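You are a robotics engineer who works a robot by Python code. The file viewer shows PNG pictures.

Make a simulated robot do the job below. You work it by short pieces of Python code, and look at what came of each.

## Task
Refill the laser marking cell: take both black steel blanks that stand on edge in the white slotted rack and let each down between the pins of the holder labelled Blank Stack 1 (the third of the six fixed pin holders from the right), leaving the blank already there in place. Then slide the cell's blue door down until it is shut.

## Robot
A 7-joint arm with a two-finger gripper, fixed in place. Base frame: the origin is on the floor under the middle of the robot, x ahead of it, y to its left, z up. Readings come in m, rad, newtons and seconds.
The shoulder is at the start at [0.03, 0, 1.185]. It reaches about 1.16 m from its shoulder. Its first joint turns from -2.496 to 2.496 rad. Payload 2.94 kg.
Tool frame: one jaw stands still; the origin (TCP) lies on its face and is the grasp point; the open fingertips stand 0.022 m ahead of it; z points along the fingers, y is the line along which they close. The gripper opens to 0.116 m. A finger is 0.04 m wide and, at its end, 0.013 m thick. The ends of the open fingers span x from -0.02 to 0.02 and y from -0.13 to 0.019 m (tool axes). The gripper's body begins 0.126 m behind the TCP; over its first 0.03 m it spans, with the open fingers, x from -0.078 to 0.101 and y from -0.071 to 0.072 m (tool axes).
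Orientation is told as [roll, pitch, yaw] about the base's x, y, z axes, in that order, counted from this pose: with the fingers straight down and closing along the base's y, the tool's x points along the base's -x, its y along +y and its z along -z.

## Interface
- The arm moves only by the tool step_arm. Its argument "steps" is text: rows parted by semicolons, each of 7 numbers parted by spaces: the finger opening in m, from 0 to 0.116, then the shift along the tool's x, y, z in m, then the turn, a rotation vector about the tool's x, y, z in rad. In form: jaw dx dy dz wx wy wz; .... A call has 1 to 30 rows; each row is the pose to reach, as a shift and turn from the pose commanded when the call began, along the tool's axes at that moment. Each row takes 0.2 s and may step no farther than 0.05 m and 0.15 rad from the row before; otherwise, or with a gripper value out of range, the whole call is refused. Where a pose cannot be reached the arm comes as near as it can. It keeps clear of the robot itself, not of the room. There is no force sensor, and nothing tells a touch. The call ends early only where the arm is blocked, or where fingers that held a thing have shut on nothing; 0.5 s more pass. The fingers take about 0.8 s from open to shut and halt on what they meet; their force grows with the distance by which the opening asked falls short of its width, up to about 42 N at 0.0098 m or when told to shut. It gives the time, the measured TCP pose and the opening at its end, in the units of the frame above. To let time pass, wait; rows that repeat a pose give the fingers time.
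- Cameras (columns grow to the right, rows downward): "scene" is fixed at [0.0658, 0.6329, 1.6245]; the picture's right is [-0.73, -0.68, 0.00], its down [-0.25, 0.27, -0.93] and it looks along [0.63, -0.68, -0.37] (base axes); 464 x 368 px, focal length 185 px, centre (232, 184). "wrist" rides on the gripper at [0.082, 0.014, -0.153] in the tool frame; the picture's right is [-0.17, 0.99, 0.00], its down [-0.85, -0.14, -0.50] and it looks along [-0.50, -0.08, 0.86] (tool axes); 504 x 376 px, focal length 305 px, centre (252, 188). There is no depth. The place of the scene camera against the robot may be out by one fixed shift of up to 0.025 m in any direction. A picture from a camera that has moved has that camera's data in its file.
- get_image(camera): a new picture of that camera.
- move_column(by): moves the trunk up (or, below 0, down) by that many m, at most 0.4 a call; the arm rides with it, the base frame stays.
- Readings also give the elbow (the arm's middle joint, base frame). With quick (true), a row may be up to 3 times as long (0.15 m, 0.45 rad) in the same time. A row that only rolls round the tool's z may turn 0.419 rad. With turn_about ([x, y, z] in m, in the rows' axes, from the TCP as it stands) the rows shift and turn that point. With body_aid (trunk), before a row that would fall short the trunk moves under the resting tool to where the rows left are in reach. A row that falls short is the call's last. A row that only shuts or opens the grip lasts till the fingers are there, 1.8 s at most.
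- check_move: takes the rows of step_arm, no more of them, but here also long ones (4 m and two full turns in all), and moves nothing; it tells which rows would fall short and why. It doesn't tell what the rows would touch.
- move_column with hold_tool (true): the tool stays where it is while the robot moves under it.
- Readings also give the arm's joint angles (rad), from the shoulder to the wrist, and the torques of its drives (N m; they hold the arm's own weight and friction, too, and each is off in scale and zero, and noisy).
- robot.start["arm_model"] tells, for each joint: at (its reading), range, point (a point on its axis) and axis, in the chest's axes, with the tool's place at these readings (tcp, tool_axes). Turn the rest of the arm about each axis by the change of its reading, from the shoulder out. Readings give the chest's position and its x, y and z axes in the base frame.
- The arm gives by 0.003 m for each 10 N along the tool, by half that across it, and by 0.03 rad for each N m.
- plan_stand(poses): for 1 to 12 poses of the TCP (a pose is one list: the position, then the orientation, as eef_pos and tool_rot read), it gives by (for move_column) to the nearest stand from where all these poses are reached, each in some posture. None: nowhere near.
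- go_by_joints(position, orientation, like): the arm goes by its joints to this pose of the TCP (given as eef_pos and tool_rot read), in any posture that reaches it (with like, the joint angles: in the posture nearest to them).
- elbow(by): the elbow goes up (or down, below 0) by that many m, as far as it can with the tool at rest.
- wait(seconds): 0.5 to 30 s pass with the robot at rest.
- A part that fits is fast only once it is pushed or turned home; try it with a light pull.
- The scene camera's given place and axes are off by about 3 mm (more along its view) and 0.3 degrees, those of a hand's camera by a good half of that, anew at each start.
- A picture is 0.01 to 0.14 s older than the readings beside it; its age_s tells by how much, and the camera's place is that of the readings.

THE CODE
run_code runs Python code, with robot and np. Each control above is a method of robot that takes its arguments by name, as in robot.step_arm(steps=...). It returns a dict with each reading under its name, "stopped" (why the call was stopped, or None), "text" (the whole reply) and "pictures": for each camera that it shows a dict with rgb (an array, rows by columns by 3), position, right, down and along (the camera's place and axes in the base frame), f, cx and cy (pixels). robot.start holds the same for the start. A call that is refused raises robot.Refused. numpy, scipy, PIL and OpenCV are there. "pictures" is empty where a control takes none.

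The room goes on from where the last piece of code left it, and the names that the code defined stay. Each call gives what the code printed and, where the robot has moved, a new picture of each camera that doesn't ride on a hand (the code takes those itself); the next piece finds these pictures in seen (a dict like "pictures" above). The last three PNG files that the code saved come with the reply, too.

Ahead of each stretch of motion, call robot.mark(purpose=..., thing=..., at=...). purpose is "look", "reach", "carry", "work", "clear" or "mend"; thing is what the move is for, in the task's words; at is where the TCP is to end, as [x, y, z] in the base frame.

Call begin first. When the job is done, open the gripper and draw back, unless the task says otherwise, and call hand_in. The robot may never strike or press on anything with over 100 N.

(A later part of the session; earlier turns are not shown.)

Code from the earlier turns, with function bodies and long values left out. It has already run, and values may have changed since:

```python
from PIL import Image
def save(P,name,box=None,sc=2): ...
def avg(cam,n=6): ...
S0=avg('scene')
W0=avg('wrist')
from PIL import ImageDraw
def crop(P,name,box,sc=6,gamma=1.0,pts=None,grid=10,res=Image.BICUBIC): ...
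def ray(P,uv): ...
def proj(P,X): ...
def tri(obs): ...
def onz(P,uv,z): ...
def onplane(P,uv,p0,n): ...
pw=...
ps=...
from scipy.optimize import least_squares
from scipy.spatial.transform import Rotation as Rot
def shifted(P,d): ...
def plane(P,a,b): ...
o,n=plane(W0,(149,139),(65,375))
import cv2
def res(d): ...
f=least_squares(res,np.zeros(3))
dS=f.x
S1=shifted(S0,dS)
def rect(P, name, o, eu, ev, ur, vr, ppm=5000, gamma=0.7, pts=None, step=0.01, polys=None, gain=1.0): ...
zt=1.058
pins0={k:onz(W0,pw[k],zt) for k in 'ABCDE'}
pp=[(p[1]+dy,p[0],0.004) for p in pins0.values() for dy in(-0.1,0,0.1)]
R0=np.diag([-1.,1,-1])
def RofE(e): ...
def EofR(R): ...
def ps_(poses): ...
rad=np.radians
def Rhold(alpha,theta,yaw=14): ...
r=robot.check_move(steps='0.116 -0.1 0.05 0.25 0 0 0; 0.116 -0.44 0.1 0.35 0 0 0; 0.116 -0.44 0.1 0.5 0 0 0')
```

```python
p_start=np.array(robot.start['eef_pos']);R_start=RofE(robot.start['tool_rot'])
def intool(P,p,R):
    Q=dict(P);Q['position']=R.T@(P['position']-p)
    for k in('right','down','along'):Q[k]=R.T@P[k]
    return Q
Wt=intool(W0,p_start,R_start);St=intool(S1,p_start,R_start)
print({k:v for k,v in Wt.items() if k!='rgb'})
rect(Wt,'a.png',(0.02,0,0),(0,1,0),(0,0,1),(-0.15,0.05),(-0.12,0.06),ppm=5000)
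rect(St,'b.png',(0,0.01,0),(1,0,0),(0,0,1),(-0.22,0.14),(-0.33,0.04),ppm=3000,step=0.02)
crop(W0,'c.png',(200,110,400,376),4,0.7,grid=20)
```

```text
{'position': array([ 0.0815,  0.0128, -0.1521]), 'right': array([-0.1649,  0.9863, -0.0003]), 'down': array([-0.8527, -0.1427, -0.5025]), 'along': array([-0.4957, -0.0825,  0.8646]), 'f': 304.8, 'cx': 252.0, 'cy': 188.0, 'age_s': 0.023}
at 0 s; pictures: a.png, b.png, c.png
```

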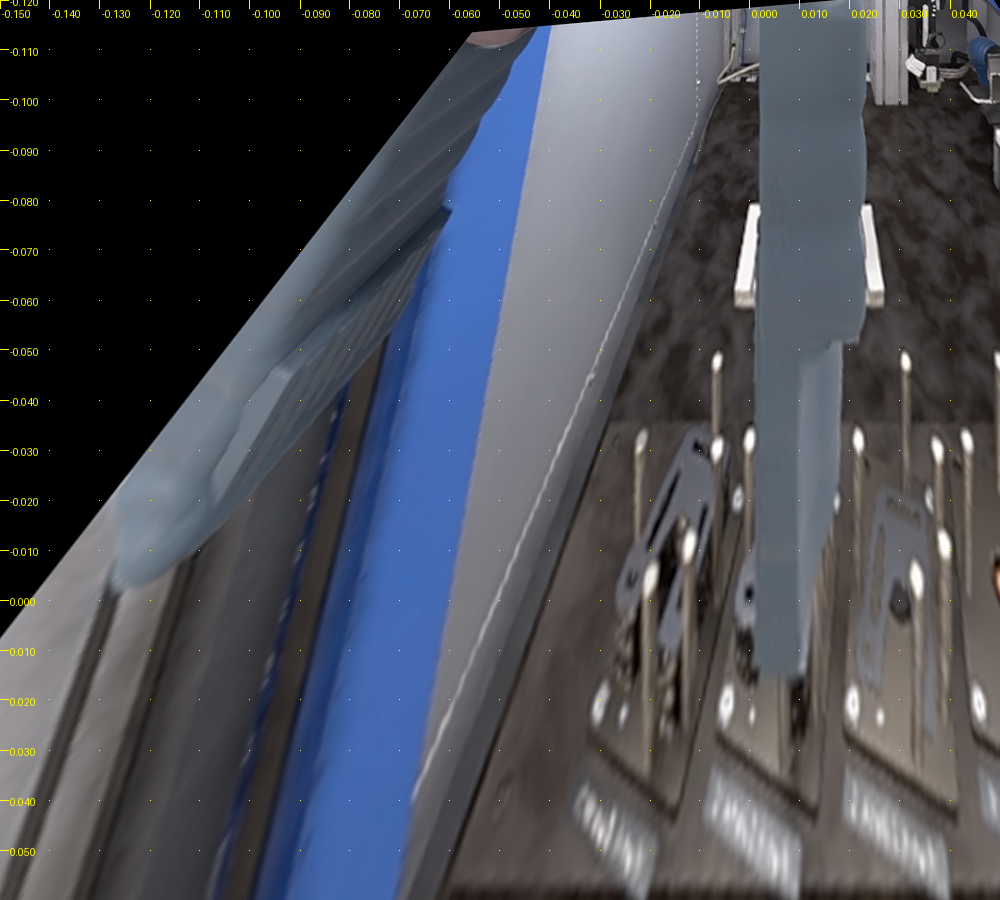

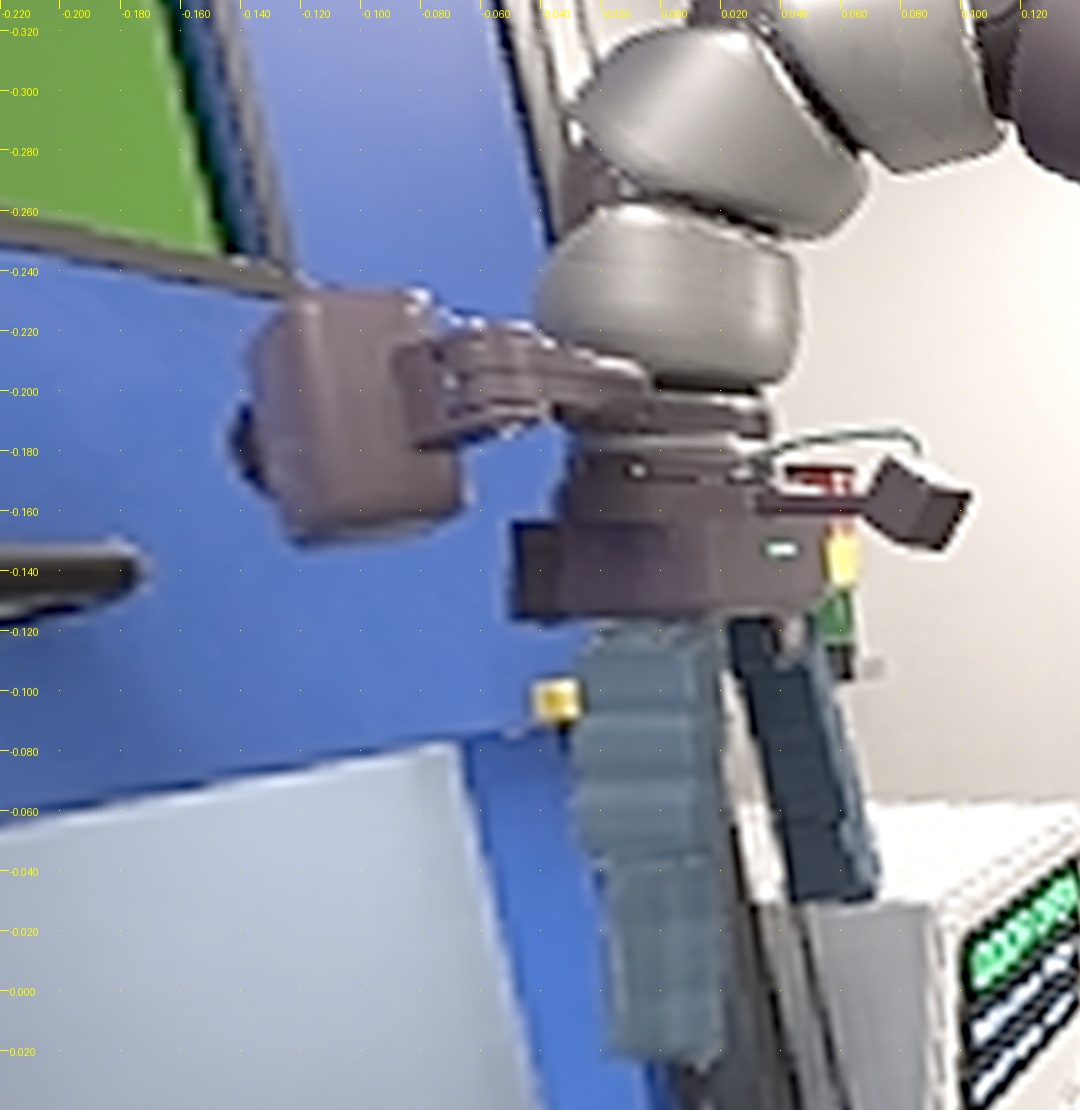

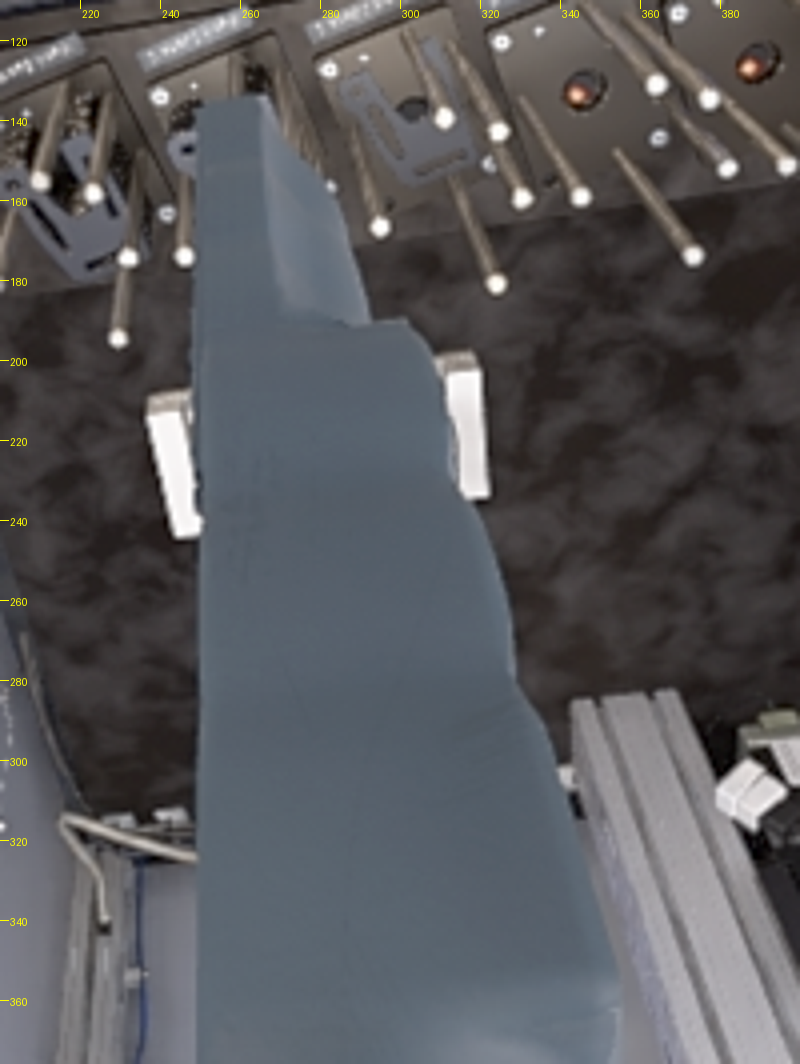

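```python
AM=robot.start['arm_model'];QR=np.array(AM['range'])
L=0.068
def rx(a):c,s=np.cos(a),np.sin(a);return np.array([[1,0,0],[0,c,-s],[0,s,c]])
def ry(a):c,s=np.cos(a),np.sin(a);return np.array([[c,0,s],[0,1,0],[-s,0,c]])
def rz(a):c,s=np.cos(a),np.sin(a);return np.array([[c,-s,0],[s,c,0],[0,0,1]])
def fk(q,cz=1.2694):
    p=np.array([0.0288,0.0,cz+0.001]);R=rz(-q[0]);pts=[p]
    seq=[(ry,q[1],L)]*3+[(rx,q[2],L)]*2+[(ry,q[3],L)]*4+[(rz,q[4],0.061)]+[(ry,q[5],L)]*2+[(ry,q[5],0.06),(rz,q[6],0.203)]
    for fn,a,l in seq:
        R=R@fn(a);p=p+R[:,2]*l;pts.append(p)
    return p,R,np.array(pts)
p,R,pts=fk(AM['at']);print(p,R,pts[8])
def ik(p,R,q0,cz=1.2694,w=0.003):
    q0=np.clip(np.array(q0,float),QR[:,0]+1e-4,QR[:,1]-1e-4);sc=np.array([1,3,2,4,1,3,1.])**0.5
    def r(q):
        a,B,_=fk(q,cz);return np.r_[a-p,0.3*Rot.from_matrix(B@R.T).as_rotvec(),w*sc*(q-q0)]
    f=least_squares(r,q0,bounds=(QR[:,0],QR[:,1]));return f.x,np.linalg.norm(f.fun[:6])
for dz in (0.1,0,-0.1,-0.2,-0.3):
    q=AM['at']
    for nm,p,R in (('over',(0.55,0.16,1.15),RofE([0,-0.1,0])),('rack',(0.79,0.205,0.965),RofE([0,rad(-28),0])),('up',(0.55,0.2,1.15),Rhold(62,65)),('hold',(0.53,0.2,0.99),Rhold(62,65))):
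        q,e=ik(np.array(p),R,q,1.2694+dz);pts=fk(q,1.2694+dz)[2]
        print(dz,nm,q.round(2),round(e,4),'dist door',np.hypot(pts[:,0]-0.53,pts[:,2]-1.51).min().round(3))
# door
o,n=plane(W0,(149,139),(65,375))
for uv in [(261.5,133.5),(277,252)]: print('jamb',onplane(S1,uv,o,n))
o,n=plane(W0,(135,105),(68,250))
for uv in [(279,190),(286,247)]: print('jamb front',onplane(S1,uv,o,n))
```

```text
[0.3569 0.1129 1.4732] [[-1.     -0.     -0.0005]
 [-0.      1.     -0.0001]
 [ 0.0005 -0.0001 -1.    ]] [0.1328 0.0785 1.7647]
0.1 over [-0.16  0.25 -0.19  0.41  0.39  0.21  0.13] 0.0 dist door 0.043
0.1 rack [-0.46  0.53  0.1   0.16 -0.29  0.14  0.51] 0.0001 dist door 0.134
0.1 up [-0.23  0.23  0.36  0.55 -0.68 -0.04  0.22] 0.0001 dist door 0.124
0.1 hold [-0.29  0.38  0.38  0.52 -0.81 -0.16  0.21] 0.0 dist door 0.13
0 over [-0.13  0.2  -0.2   0.39  0.38  0.3   0.15] 0.0 dist door 0.048
0 rack [-0.13  0.45 -0.15  0.2  -0.28  0.18  0.65] 0.0001 dist door 0.144
0 up [-0.25  0.15  0.37  0.54 -0.56  0.05  0.19] 0.0001 dist door 0.141
0 hold [-0.21  0.28  0.34  0.56 -0.62 -0.11  0.1 ] 0.0 dist door 0.156
-0.1 over [-0.08  0.16 -0.2   0.33  0.35  0.4   0.18] 0.0 dist door 0.055
-0.1 rack [-0.04  0.39 -0.22  0.2  -0.09  0.23  0.54] 0.0001 dist door 0.176
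-0.1 up [-0.28  0.09  0.31  0.5  -0.21  0.14  0.01] 0.0001 dist door 0.148
-0.1 hold [-0.2   0.19  0.34  0.57 -0.33 -0.03 -0.1 ] 0.0 dist door 0.2
-0.2 over [-0.04  0.15 -0.18  0.25  0.3   0.52  0.23] 0.0 dist door 0.062
-0.2 rack [-0.    0.35 -0.23  0.17  0.02  0.3   0.46] 0.0 dist door 0.218
-0.2 up [-0.28  0.05  0.2   0.44  0.06  0.24 -0.06] 0.0 dist door 0.154
-0.2 hold [-0.21  0.11  0.29  0.55 -0.04  0.06 -0.19] 0.0 dist door 0.248
-0.3 over [-0.04  0.18 -0.14  0.12  0.23  0.66  0.3 ] 0.0 dist door 0.071
-0.3 rack [-0.    0.34 -0.21  0.11  0.03  0.4   0.42] 0.0 dist door 0.249
-0.3 up [-0.26  0.05  0.12  0.36  0.21  0.36 -0.03] 0.0 dist door 0.162
-0.3 hold [-0.23  0.06  0.2   0.5   0.14  0.16 -0.18] 0.0 dist door 0.278
jamb [ 0.5991 -0.1282  1.5203]
jamb [ 0.4579 -0.1401  0.8836]
jamb front [ 0.4992 -0.1689  1.2418]
jamb front [ 0.4283 -0.1829  0.909 ]
at 0 s; pictures: none, as the robot has not moved
```

```python
print('tab',onplane(S1,(271,129),(0,-0.13,0),np.array([0,1,0])))
print('yellow',tri([(W0,(151,78)),(S1,(290,260.5))]))
for uv in [(122.5,88),(126,99),(134,105),(157,113),(163,121),(166,128)]:
    print(uv,onz(W0,uv,0.89),onz(W0,uv,0.91))
sl=np.tan(rad(12.5));nd=np.array([-1,0,sl])/np.hypot(1,sl)
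for x0 in (0.375,0.39,0.405):
    p0=np.array([x0,0,0.89])
    print(x0,'edge',[onplane(S1,uv,p0,nd) for uv in [(0,170),(150,148.5),(268,132)]])
    print('  feet',[onplane(S1,uv,p0,nd) for uv in [(177.5,119),(226,117)]])
    for off in (0.035,0.045,0.055): print('  bar',off,[onplane(S1,uv,p0+nd*off,nd) for uv in [(188,114),(235,113)]])
crop(S0,'a.png',(250,220,320,290),14,0.6)
crop(S0,'b.png',(165,100,245,130),16,0.6)
```

```text
tab [ 0.5497 -0.13    1.5439]
yellow (array([ 0.3721, -0.1257,  0.8886]), [array([0.2, 0.3]), array([0.1, 0. ])])
(122.5, 88) [ 0.3817 -0.1987  0.89  ] [ 0.3789 -0.1899  0.91  ]
(126, 99) [ 0.4073 -0.2001  0.89  ] [ 0.4038 -0.1912  0.91  ]
(134, 105) [ 0.4241 -0.1863  0.89  ] [ 0.4202 -0.1778  0.91  ]
(157, 113) [ 0.452  -0.1379  0.89  ] [ 0.4472 -0.1307  0.91  ]
(163, 121) [ 0.4736 -0.1296  0.89  ] [ 0.4683 -0.1227  0.91  ]
(166, 128) [ 0.4922 -0.1278  0.89  ] [ 0.4863 -0.1209  0.91  ]
0.375 edge [array([0.5188, 0.6803, 1.5386]), array([0.5189, 0.4497, 1.539 ]), array([ 0.5187, -0.0573,  1.5383])]
  feet [array([0.5328, 0.3599, 1.6017]), array([0.533 , 0.1795, 1.6027])]
  bar 0.035 [array([0.4997, 0.3489, 1.6142]), array([0.4999, 0.1723, 1.6151])]
  bar 0.045 [array([0.4895, 0.356 , 1.6144]), array([0.4897, 0.1837, 1.6153])]
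  bar 0.055 [array([0.4793, 0.363 , 1.6145]), array([0.4795, 0.195 , 1.6155])]
0.39 edge [array([0.5332, 0.6817, 1.5359]), array([0.5333, 0.4436, 1.5363]), array([ 0.5331, -0.0801,  1.5356])]
  feet [array([0.5476, 0.3507, 1.6011]), array([0.5479, 0.1645, 1.6021])]
  bar 0.035 [array([0.5146, 0.3386, 1.6139]), array([0.5149, 0.1558, 1.6149])]
  bar 0.045 [array([0.5044, 0.3457, 1.6141]), array([0.5046, 0.1671, 1.6151])]
  bar 0.055 [array([0.4942, 0.3527, 1.6143]), array([0.4944, 0.1784, 1.6152])]
0.405 edge [array([0.5476, 0.6831, 1.5332]), array([0.5477, 0.4374, 1.5336]), array([ 0.5475, -0.1029,  1.5328])]
  feet [array([0.5625, 0.3416, 1.6004]), array([0.5627, 0.1494, 1.6015])]
  bar 0.035 [array([0.5296, 0.3283, 1.6136]), array([0.5298, 0.1392, 1.6147])]
  bar 0.045 [array([0.5194, 0.3354, 1.6138]), array([0.5196, 0.1505, 1.6148])]
  bar 0.055 [array([0.5092, 0.3424, 1.614 ]), array([0.5094, 0.1618, 1.615 ])]
at 0 s; pictures: a.png, b.png
```

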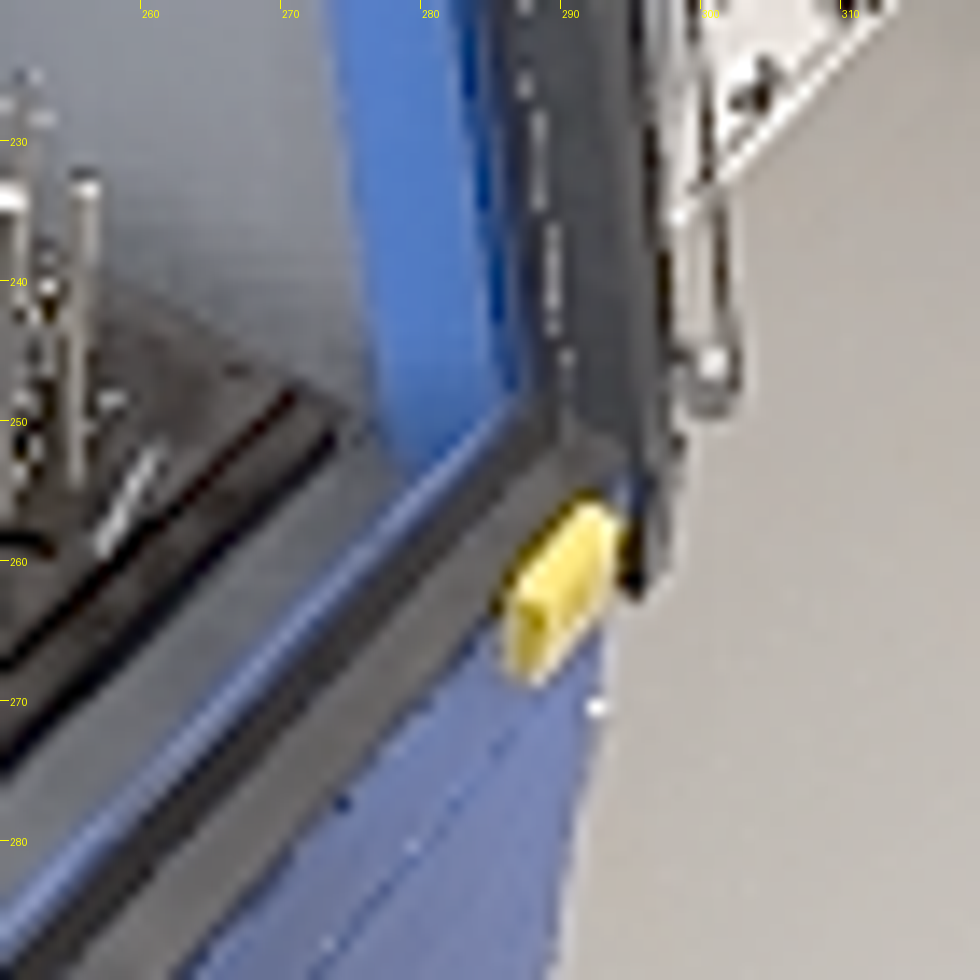

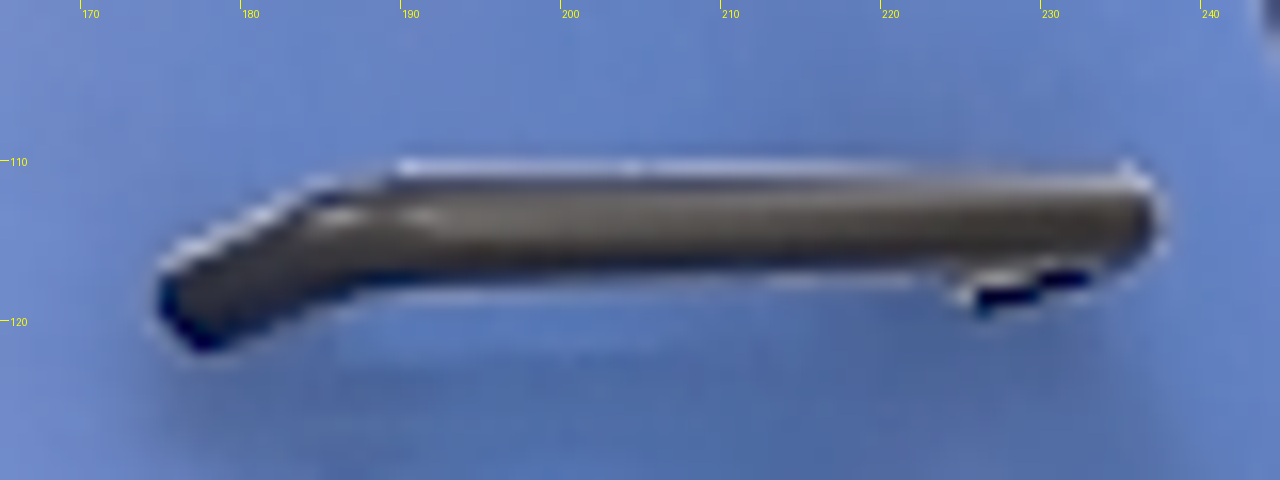

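```python
def doorclear(pts):
    # min distance (xz) of arm axis to door slab and handle
    P=np.concatenate([np.linspace(pts[i],pts[i+1],4) for i in range(len(pts)-1)])[:,[0,2]]
    D=np.array([[0.53+t*0.2164+o,1.536+t*0.976] for t in np.linspace(0,0.6,30) for o in(0,0.03)]+[[0.495,1.614]])
    return np.linalg.norm(P[:,None]-D[None],axis=2).min()
for dz in (0,-0.1,-0.2,-0.28):
    q=AM['at']
    for nm,p,R in (('w1',(0.42,0.13,1.22),RofE([0,rad(-12),0])),('over',(0.53,0.15,1.16),RofE([0,rad(-20),0])),('mid',(0.65,0.2,1.15),RofE([0,rad(-28),0])),('lift',(0.75,0.205,1.12),RofE([0,rad(-28),0])),('rack',(0.79,0.205,0.965),RofE([0,rad(-28),0])),('rack20',(0.79,0.205,0.965),RofE([0,rad(-18),0])),('up',(0.55,0.2,1.15),Rhold(62,75)),('hold',(0.53,0.2,0.99),Rhold(62,75))):
        q,e=ik(np.array(p),R,q,1.2694+dz);pts=fk(q,1.2694+dz)[2]
        print(dz,nm,q.round(2),round(e,4),'dist door',doorclear(pts).round(3))
```

```text
0 w1 [-0.32  0.03 -0.16  0.55  0.38  0.23  0.11] 0.0 dist door 0.175
0 over [-0.28  0.13 -0.16  0.51  0.39  0.14  0.12] 0.0 dist door 0.14
0 mid [-0.17  0.21 -0.26  0.4   0.37  0.14  0.29] 0.0 dist door 0.1
0 lift [-0.02  0.32 -0.27  0.26  0.1   0.22  0.48] 0.0 dist door 0.077
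0 rack [-0.03  0.46 -0.23  0.19 -0.26  0.19  0.68] 0.0 dist door 0.172
0 rack20 [-0.05  0.51 -0.18  0.08 -0.13  0.33  0.46] 0.0 dist door 0.193
0 up [-0.3   0.14  0.19  0.54 -0.33  0.03  0.2 ] 0.0001 dist door 0.15
0 hold [-0.27  0.26  0.15  0.57 -0.32 -0.14  0.16] 0.0 dist door 0.154
-0.1 w1 [-0.23 -0.01 -0.19  0.47  0.37  0.36  0.11] 0.0 dist door 0.175
-0.1 over [-0.21  0.08 -0.2   0.46  0.4   0.25  0.13] 0.0 dist door 0.147
-0.1 mid [-0.12  0.17 -0.27  0.36  0.36  0.24  0.28] 0.0 dist door 0.112
-0.1 lift [-0.01  0.28 -0.25  0.22  0.14  0.3   0.41] 0.0 dist door 0.101
-0.1 rack [ 0.02  0.4  -0.26  0.19 -0.07  0.24  0.55] 0.0 dist door 0.203
-0.1 rack20 [-0.03  0.46 -0.19  0.08 -0.06  0.38  0.43] 0.0 dist door 0.221
-0.1 up [-0.32  0.08  0.16  0.5  -0.13  0.13  0.09] 0.0001 dist door 0.162
-0.1 hold [-0.28  0.17  0.17  0.57 -0.18 -0.05  0.04] 0.0 dist door 0.202
-0.2 w1 [-0.12 -0.02 -0.18  0.38  0.34  0.49  0.14] 0.0 dist door 0.175
-0.2 over [-0.12  0.05 -0.21  0.38  0.36  0.37  0.15] 0.0 dist door 0.153
-0.2 mid [-0.06  0.15 -0.25  0.29  0.32  0.35  0.3 ] 0.0 dist door 0.12
-0.2 lift [-0.    0.27 -0.22  0.15  0.12  0.41  0.39] 0.0 dist door 0.121
-0.2 rack [ 0.03  0.35 -0.25  0.17  0.03  0.3   0.47] 0.0 dist door 0.244
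-0.2 rack20 [-0.06  0.43 -0.16  0.04 -0.03  0.47  0.38] 0.0001 dist door 0.253
-0.2 up [-0.33  0.05  0.11  0.44  0.02  0.24  0.05] 0.0001 dist door 0.169
-0.2 hold [-0.29  0.1   0.15  0.55 -0.03  0.05 -0.02] 0.0 dist door 0.259
-0.28 w1 [-0.05  0.   -0.16  0.28  0.31  0.59  0.18] 0.0 dist door 0.175
-0.28 over [-0.05  0.05 -0.19  0.3   0.32  0.47  0.19] 0.0 dist door 0.155
-0.28 mid [-0.02  0.15 -0.23  0.21  0.25  0.44  0.34] 0.0 dist door 0.126
-0.28 lift [-0.06  0.3  -0.17  0.04  0.03  0.52  0.38] 0.0001 dist door 0.144
-0.28 rack [-0.01  0.33 -0.21  0.13  0.03  0.38  0.42] 0.0 dist door 0.27
-0.28 rack20 [-0.25  0.46 -0.03 -0.08 -0.09  0.59  0.29] 0.0007 dist door 0.275
-0.28 up [-0.37  0.04  0.11  0.37 -0.02  0.34  0.11] 0.0001 dist door 0.176
-0.28 hold [-0.32  0.06  0.14  0.51 -0.06  0.14  0.06] 0.0 dist door 0.288
at 0 s; pictures: none, as the robot has not moved
```

```python
LOG=[]
def note(r):
    global cur
    cur=r;LOG.append(r)
    print('stopped',r['stopped'],'t',r['time'],'pos',r['eef_pos'],'rot',r['tool_rot'],'w',r['gripper_width'],'\n q',r['joint angles'],'tau',r['joint torques'],'chest',r['chest position'])
    return r
robot.mark(purpose='reach',thing='first black steel blank in the white rack',at=[0.79,0.205,0.97])
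r=note(robot.move_column(by=-0.2))
W1=avg('wrist')
print({k:v for k,v in intool(W1,np.array(r['eef_pos']),RofE(r['tool_rot'])).items() if k!='rgb'})
print(fk(r['joint angles'],r['chest position'][2])[0])
crop(W1,'a.png',(0,0,504,376),2.5,0.7,grid=20)
crop(W1,'b.png',(270,120,400,250),8,0.7)
```

```text
stopped None t 3.0 pos [0.3595, 0.1125, 1.2743] rot [-0.001, 0.001, 0.0] w 0.1163 
 q [-0.047, -0.003, -0.14, 0.3, 0.3, 0.646, 0.154] tau [-0.33, -7.37, 2.82, -5.43, -0.05, -0.11, -0.1] chest [0.0011, 0.0, 1.069]
noise 5.013810319797459
{'position': array([ 0.0812,  0.0136, -0.1501]), 'right': array([-0.1649,  0.9863,  0.0011]), 'down': array([-0.8533, -0.1421, -0.5017]), 'along': array([-0.4947, -0.0837,  0.865 ]), 'f': 304.8, 'cx': 252.0, 'cy': 188.0, 'age_s': 0.024}
[0.3564 0.1131 1.2744]
at 3 s; pictures: scene, a.png, b.png
```

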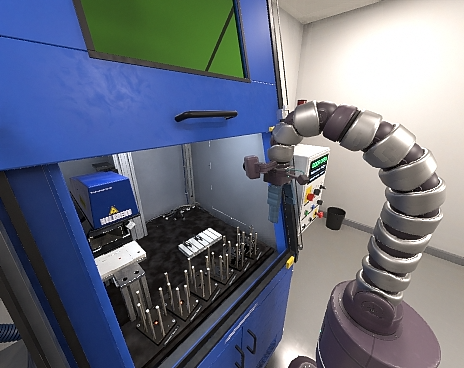

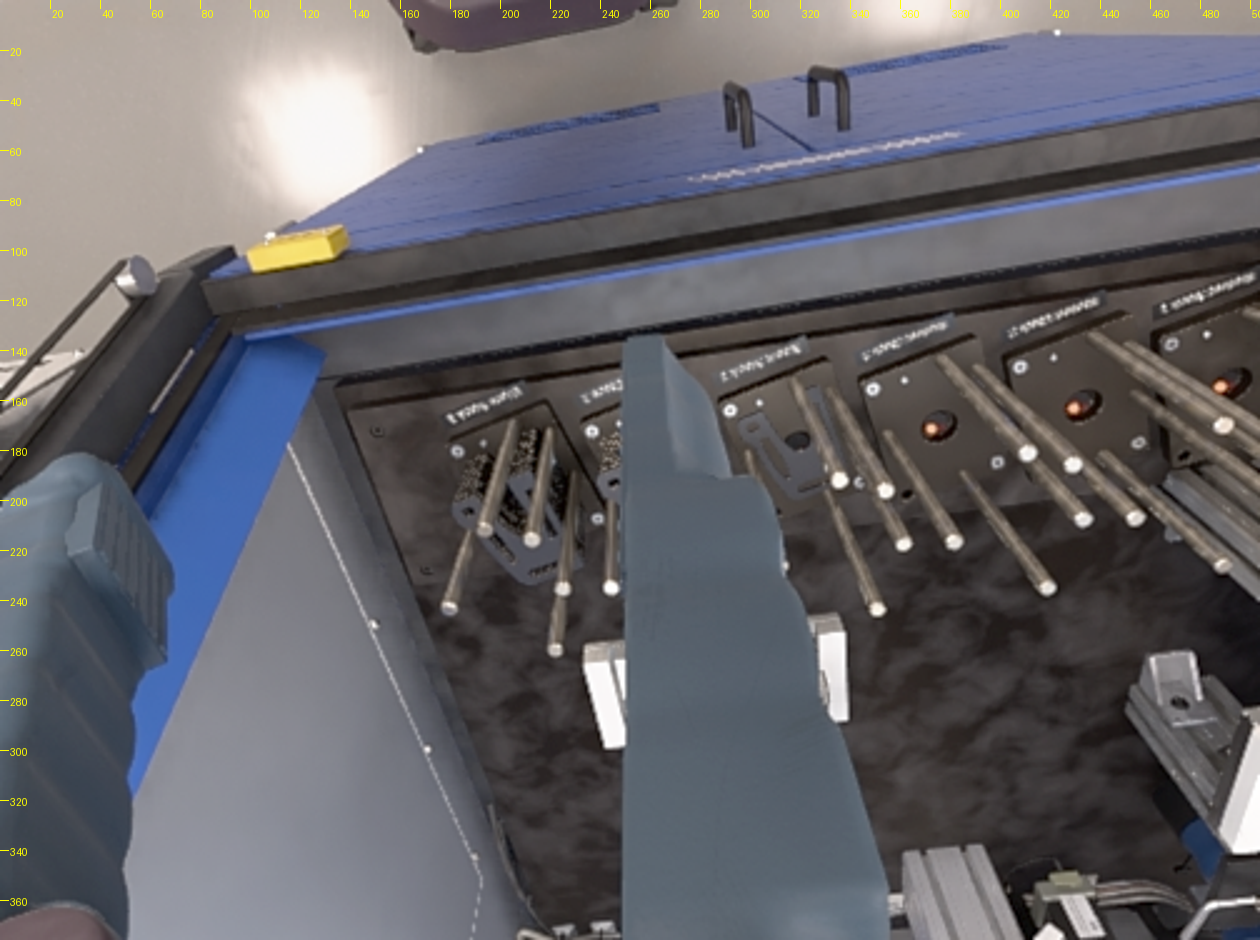

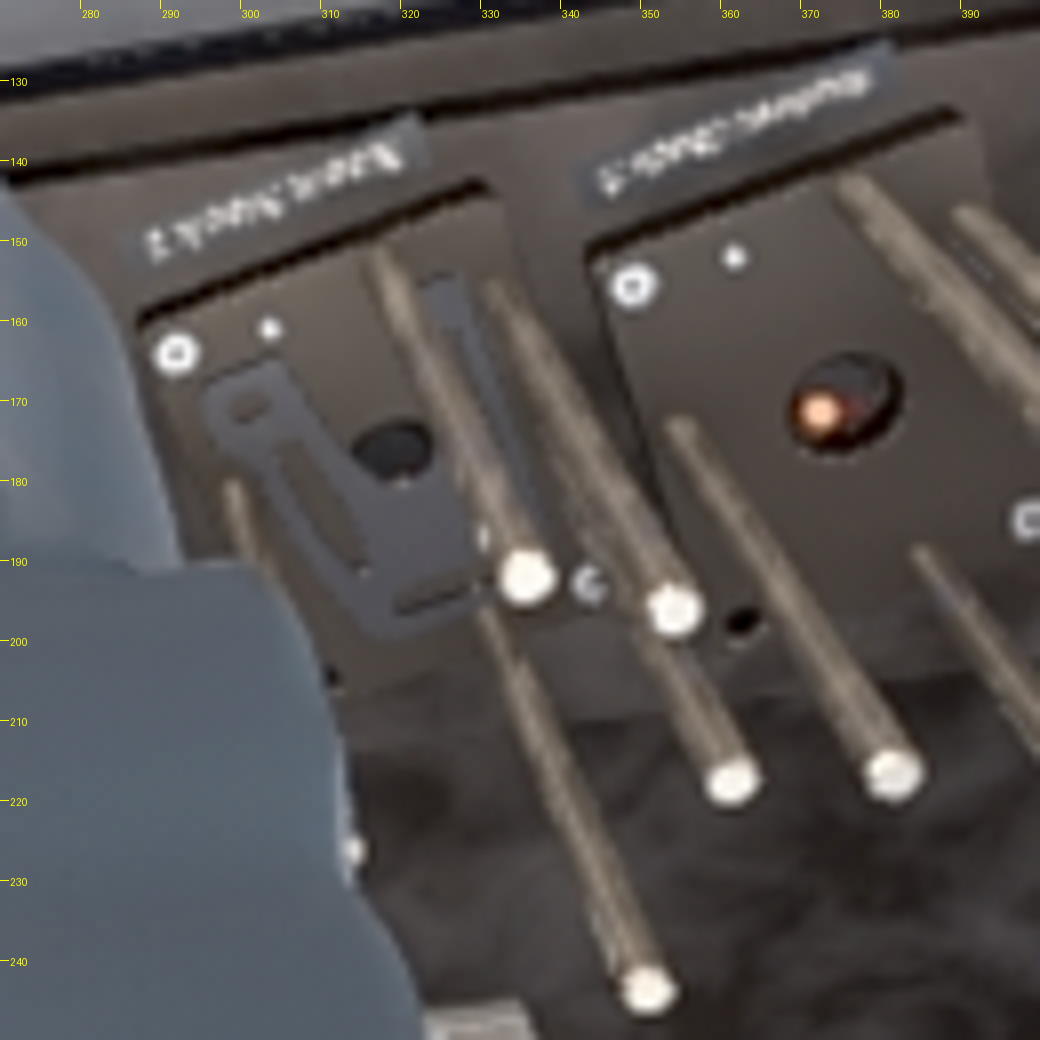

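```python
from scipy.interpolate import PchipInterpolator, CubicSpline
CAM=np.array([0.082,0.014,-0.153])
cmd_R=RofE([0,0,0]); cmd_p=np.array([0.3597,0.1128,1.2728]); cmd_j=0.116
def plan(wps,v=0.035,w=0.10,p0=None,R0_=None,j0=None,ease=True):
    p0=cmd_p if p0 is None else p0;Rb=cmd_R if R0_ is None else R0_;j0=cmd_j if j0 is None else j0
    K=[np.r_[j0,p0,0,0,0]]+[np.r_[j,p,Rot.from_matrix(Rb.T@R).as_rotvec()] for p,R,j in wps]
    K=np.array(K);d=np.diff(K,axis=0)
    vv=np.broadcast_to(v,len(wps))
    T=np.r_[0,np.cumsum(np.maximum(np.maximum(np.linalg.norm(d[:,1:4],axis=1)/vv,np.linalg.norm(d[:,4:],axis=1)/w),0.5))]
    sp=PchipInterpolator(T,K,axis=0)
    n=int(np.ceil(T[-1]))+(1 if ease and T[-1]>1.5 else 0)
    inc=np.ones(n)
    if ease and n>2: inc[0]=inc[-1]=0.5
    ts=np.cumsum(inc)/inc.sum()*T[-1]
    return [(k[1:4],Rb@Rot.from_rotvec(k[4:]).as_matrix(),float(np.clip(k[0],0,0.116))) for k in sp(ts)]
def rows(path):
    return '; '.join(' '.join('%.5f'%x for x in np.r_[j,cmd_R.T@(p-cmd_p),Rot.from_matrix(cmd_R.T@R).as_rotvec()]) for p,R,j in path)
def chk(path):
    t=robot.check_move(steps=rows(path))['text'];q=cur['joint angles'];cz=cur['chest position'][2];dc=[]
    for p,R,j in path:
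        q,e=ik(p,R,q,cz);dc.append(doorclear(fk(q,cz)[2]))
    print(len(path),'rows;',t,'; door clearance',round(min(dc),3),'q end',q.round(2));return t
def go(path,**kw):
    global cmd_p,cmd_R,cmd_j
    r=note(robot.step_arm(steps=rows(path),**kw))
    cmd_p,cmd_R,cmd_j=np.array(path[-1][0]),path[-1][1],path[-1][2]
    print(' cmd',cmd_p,'err mm',((np.array(r['eef_pos'])-cmd_p)*1000).round(1),'rot err',Rot.from_matrix(RofE(r['tool_rot'])@cmd_R.T).as_rotvec().round(3))
    if r['stopped'] or 'short' in r['text']: print(r['text'])
    return r
def wpic():
    P=avg('wrist');R=RofE(cur['tool_rot']);P['p']=np.array(cur['eef_pos']);P['R']=R;P['cp']=cmd_p.copy();P['cR']=cmd_R.copy()
    print(' tcp from cam - cmd mm',((P['position']-R@CAM-cmd_p)*1000).round(1));return P
path=plan([((0.43,0.19,1.19),RofE([0,rad(-11),0]),0.116),((0.54,0.26,1.135),RofE([0,rad(-22),0]),0.116)])
t=chk(path)
if 'would fall short: row' not in t:
    r=go(path);W2=wpic();crop(W2,'a.png',(0,0,504,376),2.5,0.7,grid=20)
```

```text
9 rows; every row is in reach ; door clearance 0.162 q end [-0.2   0.09 -0.31  0.34  0.46  0.37  0.37]
stopped None t 6.0 pos [0.5386, 0.2604, 1.1346] rot [0.0, -0.384, -0.003] w 0.1163 
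 q [-0.223, 0.089, -0.302, 0.344, 0.445, 0.368, 0.379] tau [0.8, -11.43, 4.06, -4.62, -0.4, -0.69, -0.1] chest [0.0009, 0.0005, 1.0683]
 cmd [0.54  0.26  1.135] err mm [-1.4  0.4 -0.4] rot err [-0.    -0.    -0.003]
noise 1.079976514527999
 tcp from cam - cmd mm [-0.7 -0.9 -1.2]
at 6 s; pictures: scene, a.png
```

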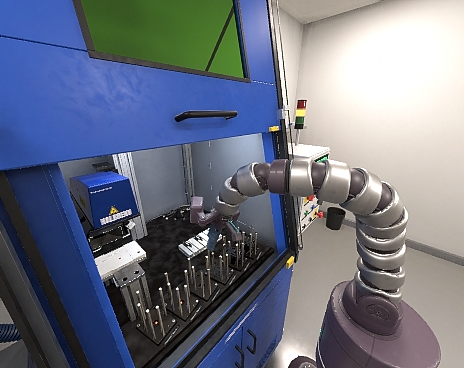

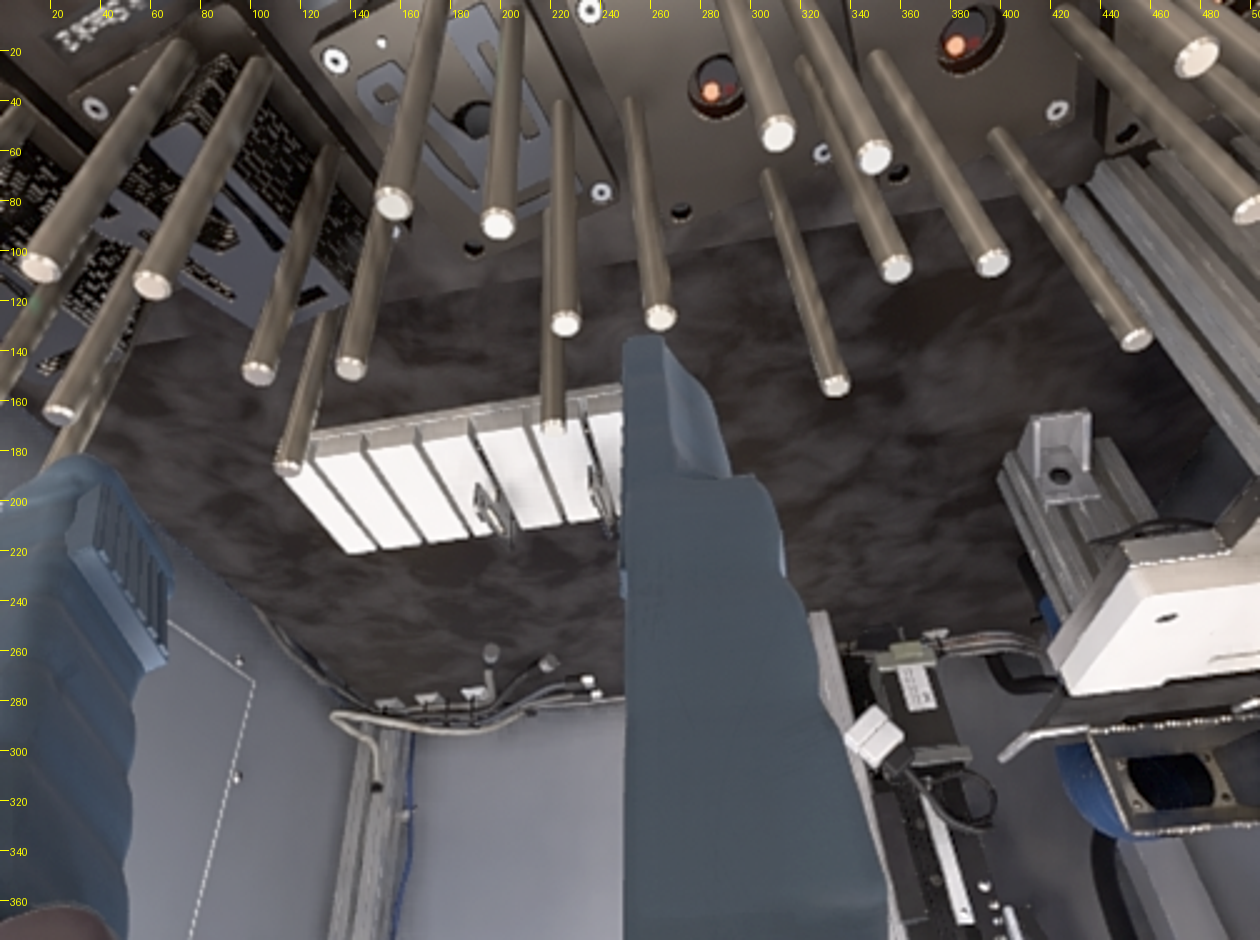

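```python
crop(W2,'a.png',(115,0,275,185),7,0.8)
crop(W2,'b.png',(170,145,260,230),13,0.8,grid=5)
S2=shifted(avg('scene'),dS)
crop(S2,'c.png',(170,170,270,270),11,0.6)
```

```text
noise 1.1345744563086468
at 6 s; pictures: a.png, b.png, c.png
```

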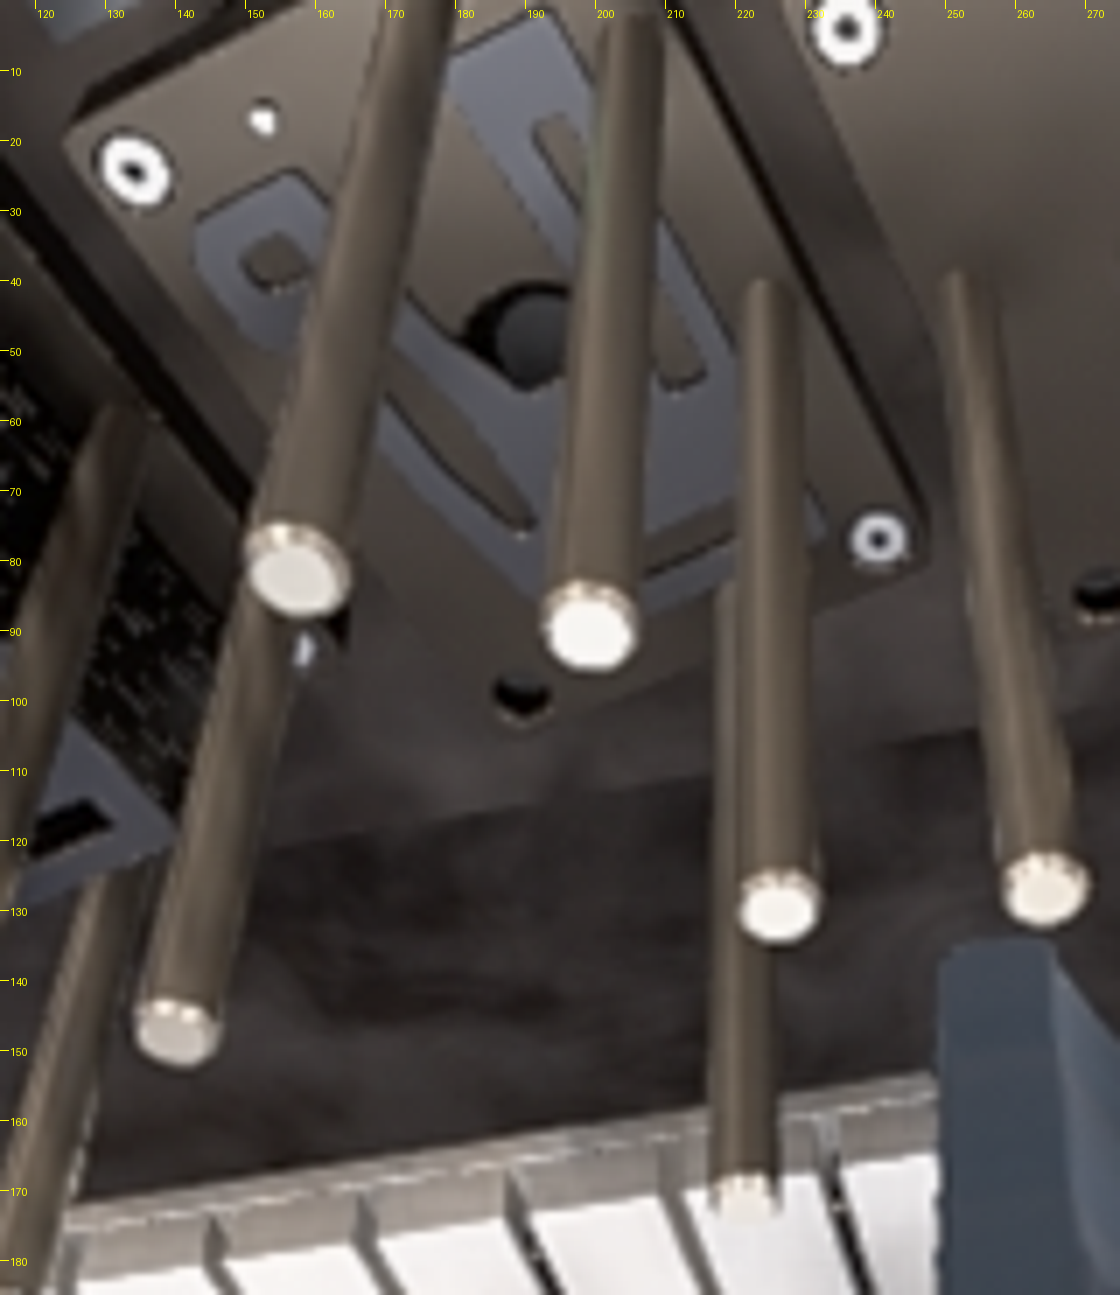

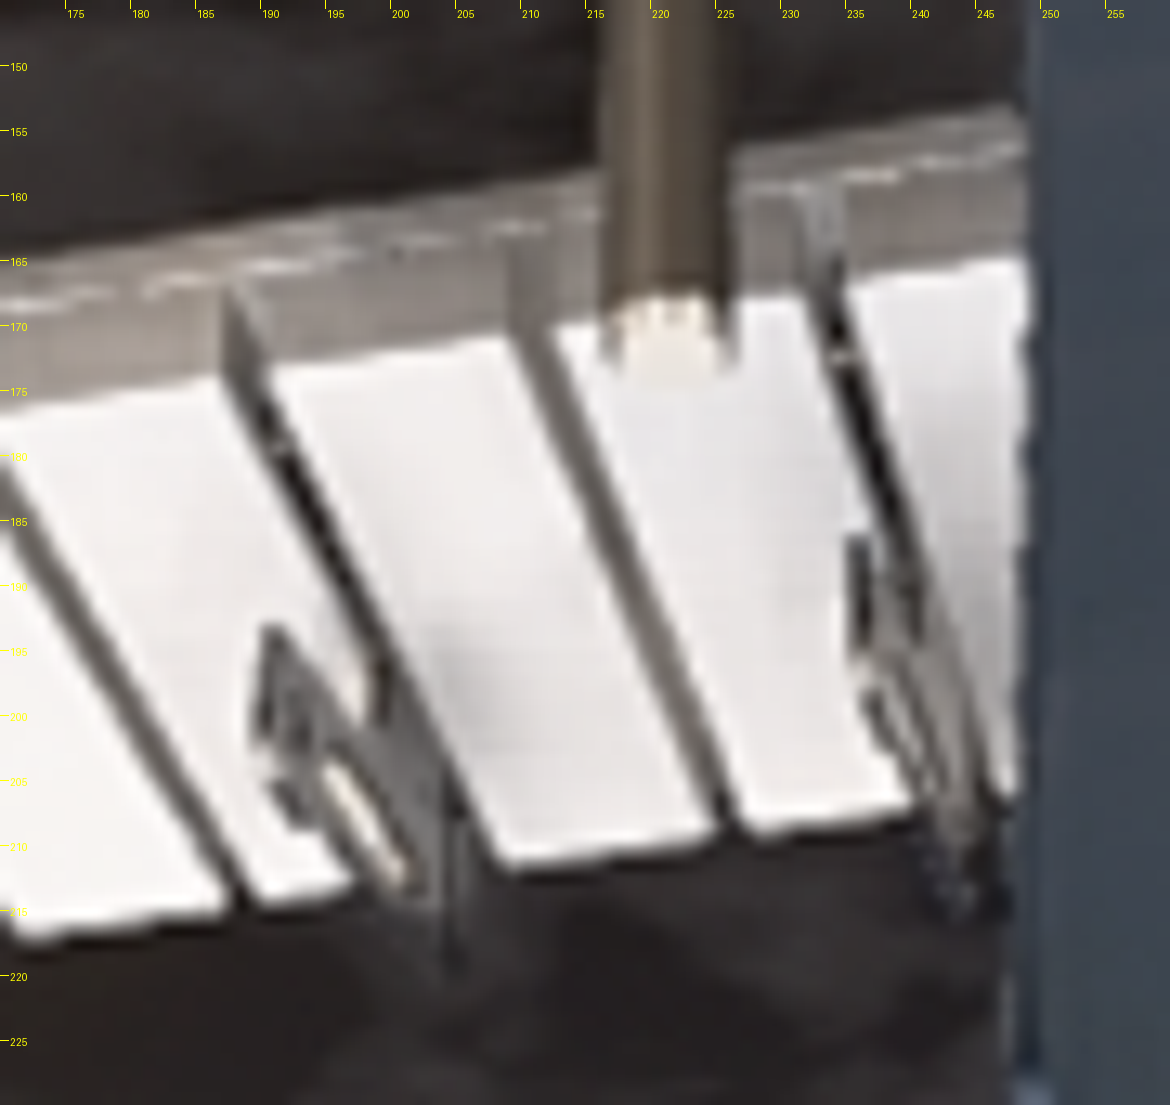

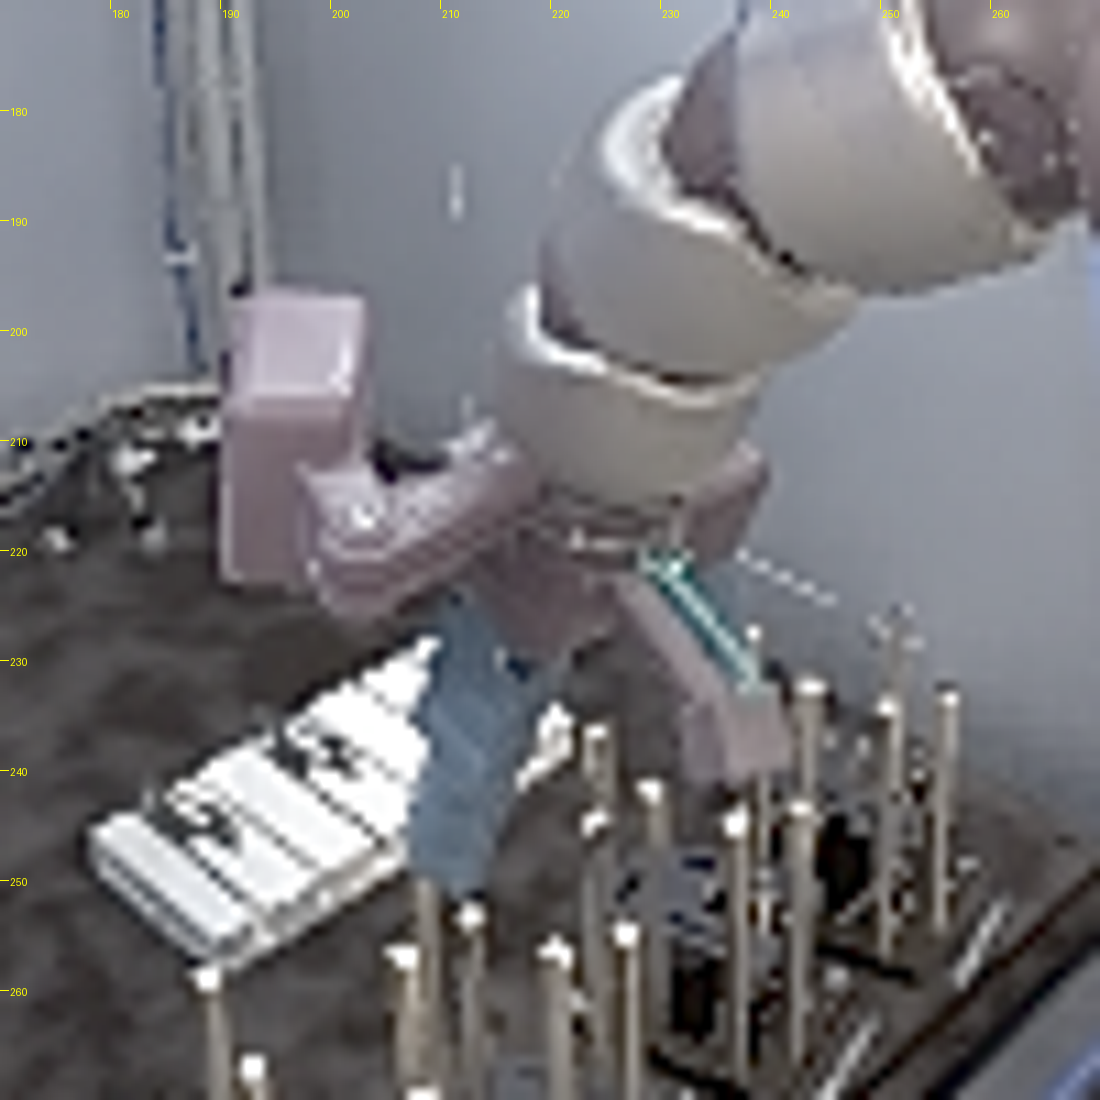

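```python
OBS={
'A':{0:(311.2,139.3),1:(335.7,192.2),2:(157.7,82.3)},
'B':{0:(324.7,142.7),1:(354.2,196.3),2:(199.4,90.3)},
'C':{0:(330.6,159.5),1:(361.4,217.8),2:(226.3,130.2)},
'D':{0:(324,181),1:(351,243.8),2:(221.3,171.6)},
'E':{0:(295,166.7),2:(140.2,148.3)},
'E4':{0:(345.2,159.2),1:(381.6,216.8),2:(264.2,127.6)},
'A4':{0:(364,131),1:(411,181.2),2:(311.2,53.8)},
'B4':{0:(377.3,134.6),1:(429.3,186),2:(350,63.2)},
'C4':{0:(382,152),1:(433.5,207.7),2:(359,107.6)},
'D4':{0:(373.3,173.8),1:(419.2,235.4),2:(334.3,154.6)},
'E2':{0:(246.3,174.2),1:(244.6,235.2),2:(23.6,165.8)},
's1':{0:(282.2,127.3),1:(292,164.2),2:(134.2,24.4)},
's2':{0:(322.9,151),1:(343.7,193),2:(240.5,77)},
'dot':{0:(291,124.4),1:(303.7,161.1),2:(152.5,17.1)},
's14':{0:(325.5,120.5),1:(349.1,155.7),2:(236,4)},
's24':{0:(364.7,144.4),1:(398.8,185),2:(329,61.3)},
'rackBR':{0:(243,244.3),1:(242,299),2:(138.5,221.3)},
}
VW={0:W0,1:W1,2:W2}
PT={}
for k,o in OBS.items():
    X,e=tri([(VW[i],uv) for i,uv in o.items()]);PT[k]=X;print(k,X,e)
zt=np.mean([PT[k][2] for k in 'ABCDE'])
for k,uv in dict(A2=(16.5,107.3),B2=(60.8,114.4),C2=(103.5,149.5),D2=(115,186.5)).items(): PT[k]=onz(W2,uv,zt);print(k,PT[k])
print('pin dia',13.2/304.8*((PT['B']-W2['position'])@W2['along']))
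pp=[(PT[k][1],PT[k][0],0.0045) for k in ['A','B','C','D','E','A2','B2','C2','D2','E4']]
zb=PT['s1'][2]
rect(W2,'a.png',(0,0,zb+0.002),(0,1,0),(1,0,0),(0.27,0.12),(0.63,0.49),ppm=8000,pts=pp)
rect(W0,'b.png',(0,0,zb+0.002),(0,1,0),(1,0,0),(0.27,0.12),(0.63,0.49),ppm=8000,pts=pp)
```

```text
A [0.5118 0.2046 1.0611] [array([-0.1,  0.2]), array([0.3, 0.1]), array([-0.4, -1. ])]
B [0.5227 0.23   1.0617] [array([-0.2,  0.1]), array([0.4, 0.3]), array([-0.1, -1. ])]
C [0.5607 0.24   1.0625] [array([-0.2,  0.1]), array([0.4, 0.1]), array([-0.2, -0.6])]
D [0.6085 0.2248 1.0617] [array([-0.1, -0.1]), array([0.1, 0.2]), array([ 0.1, -0.1])]
E [0.5651 0.168  1.0624] [array([0.1, 0.1]), array([-0.2, -0.3])]
E4 [0.5653 0.2694 1.0612] [array([-0.2, -0. ]), array([0.4, 0.4]), array([-0. , -0.8])]
A4 [0.5118 0.3065 1.0601] [array([-0.1,  0.2]), array([0.3, 0.3]), array([-0. , -1.3])]
B4 [0.5234 0.332  1.0603] [array([-0.2,  0.2]), array([0.4, 0.2]), array([ 0.1, -1. ])]
C4 [0.5623 0.3427 1.0597] [array([-0.3,  0. ]), array([0.4, 0.4]), array([ 0.3, -0.9])]
D4 [0.6077 0.326  1.0627] [array([-0.3,  0. ]), array([0.3, 0.1]), array([ 0.3, -0.2])]
E2 [0.5652 0.0661 1.0615] [array([-0.1, -0.3]), array([-0. ,  0.1]), array([0.6, 0.6])]
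s1 [0.5252 0.1573 0.9274] [array([-0.1,  0.1]), array([0.2, 0. ]), array([-0.1, -0.3])]
s2 [0.6025 0.249  0.9262] [array([-0.4,  0.1]), array([0.5, 0. ]), array([ 0.1, -0.2])]
dot [0.5208 0.1783 0.9306] [array([-0.1,  0.2]), array([ 0.2, -0.1]), array([-0.1, -0.5])]
s14 [0.5256 0.2592 0.9267] [array([-0.2,  0.1]), array([0.3, 0.1]), array([ 0.1, -0.3])]
s24 [0.6014 0.3505 0.9273] [array([-0.3,  0.1]), array([0.3, 0.3]), array([ 0.3, -0.7])]
rackBR [0.8662 0.0014 0.923 ] [array([ 0.2, -0.2]), array([-0.4,  0.3]), array([0.3, 0. ])]
A2 [0.5115 0.1037 1.0619]
B2 [0.5229 0.1285 1.0619]
C2 [0.5609 0.1391 1.0619]
D2 [0.6065 0.1243 1.0619]
pin dia 0.009007607307200561
at 6 s; pictures: a.png, b.png
```

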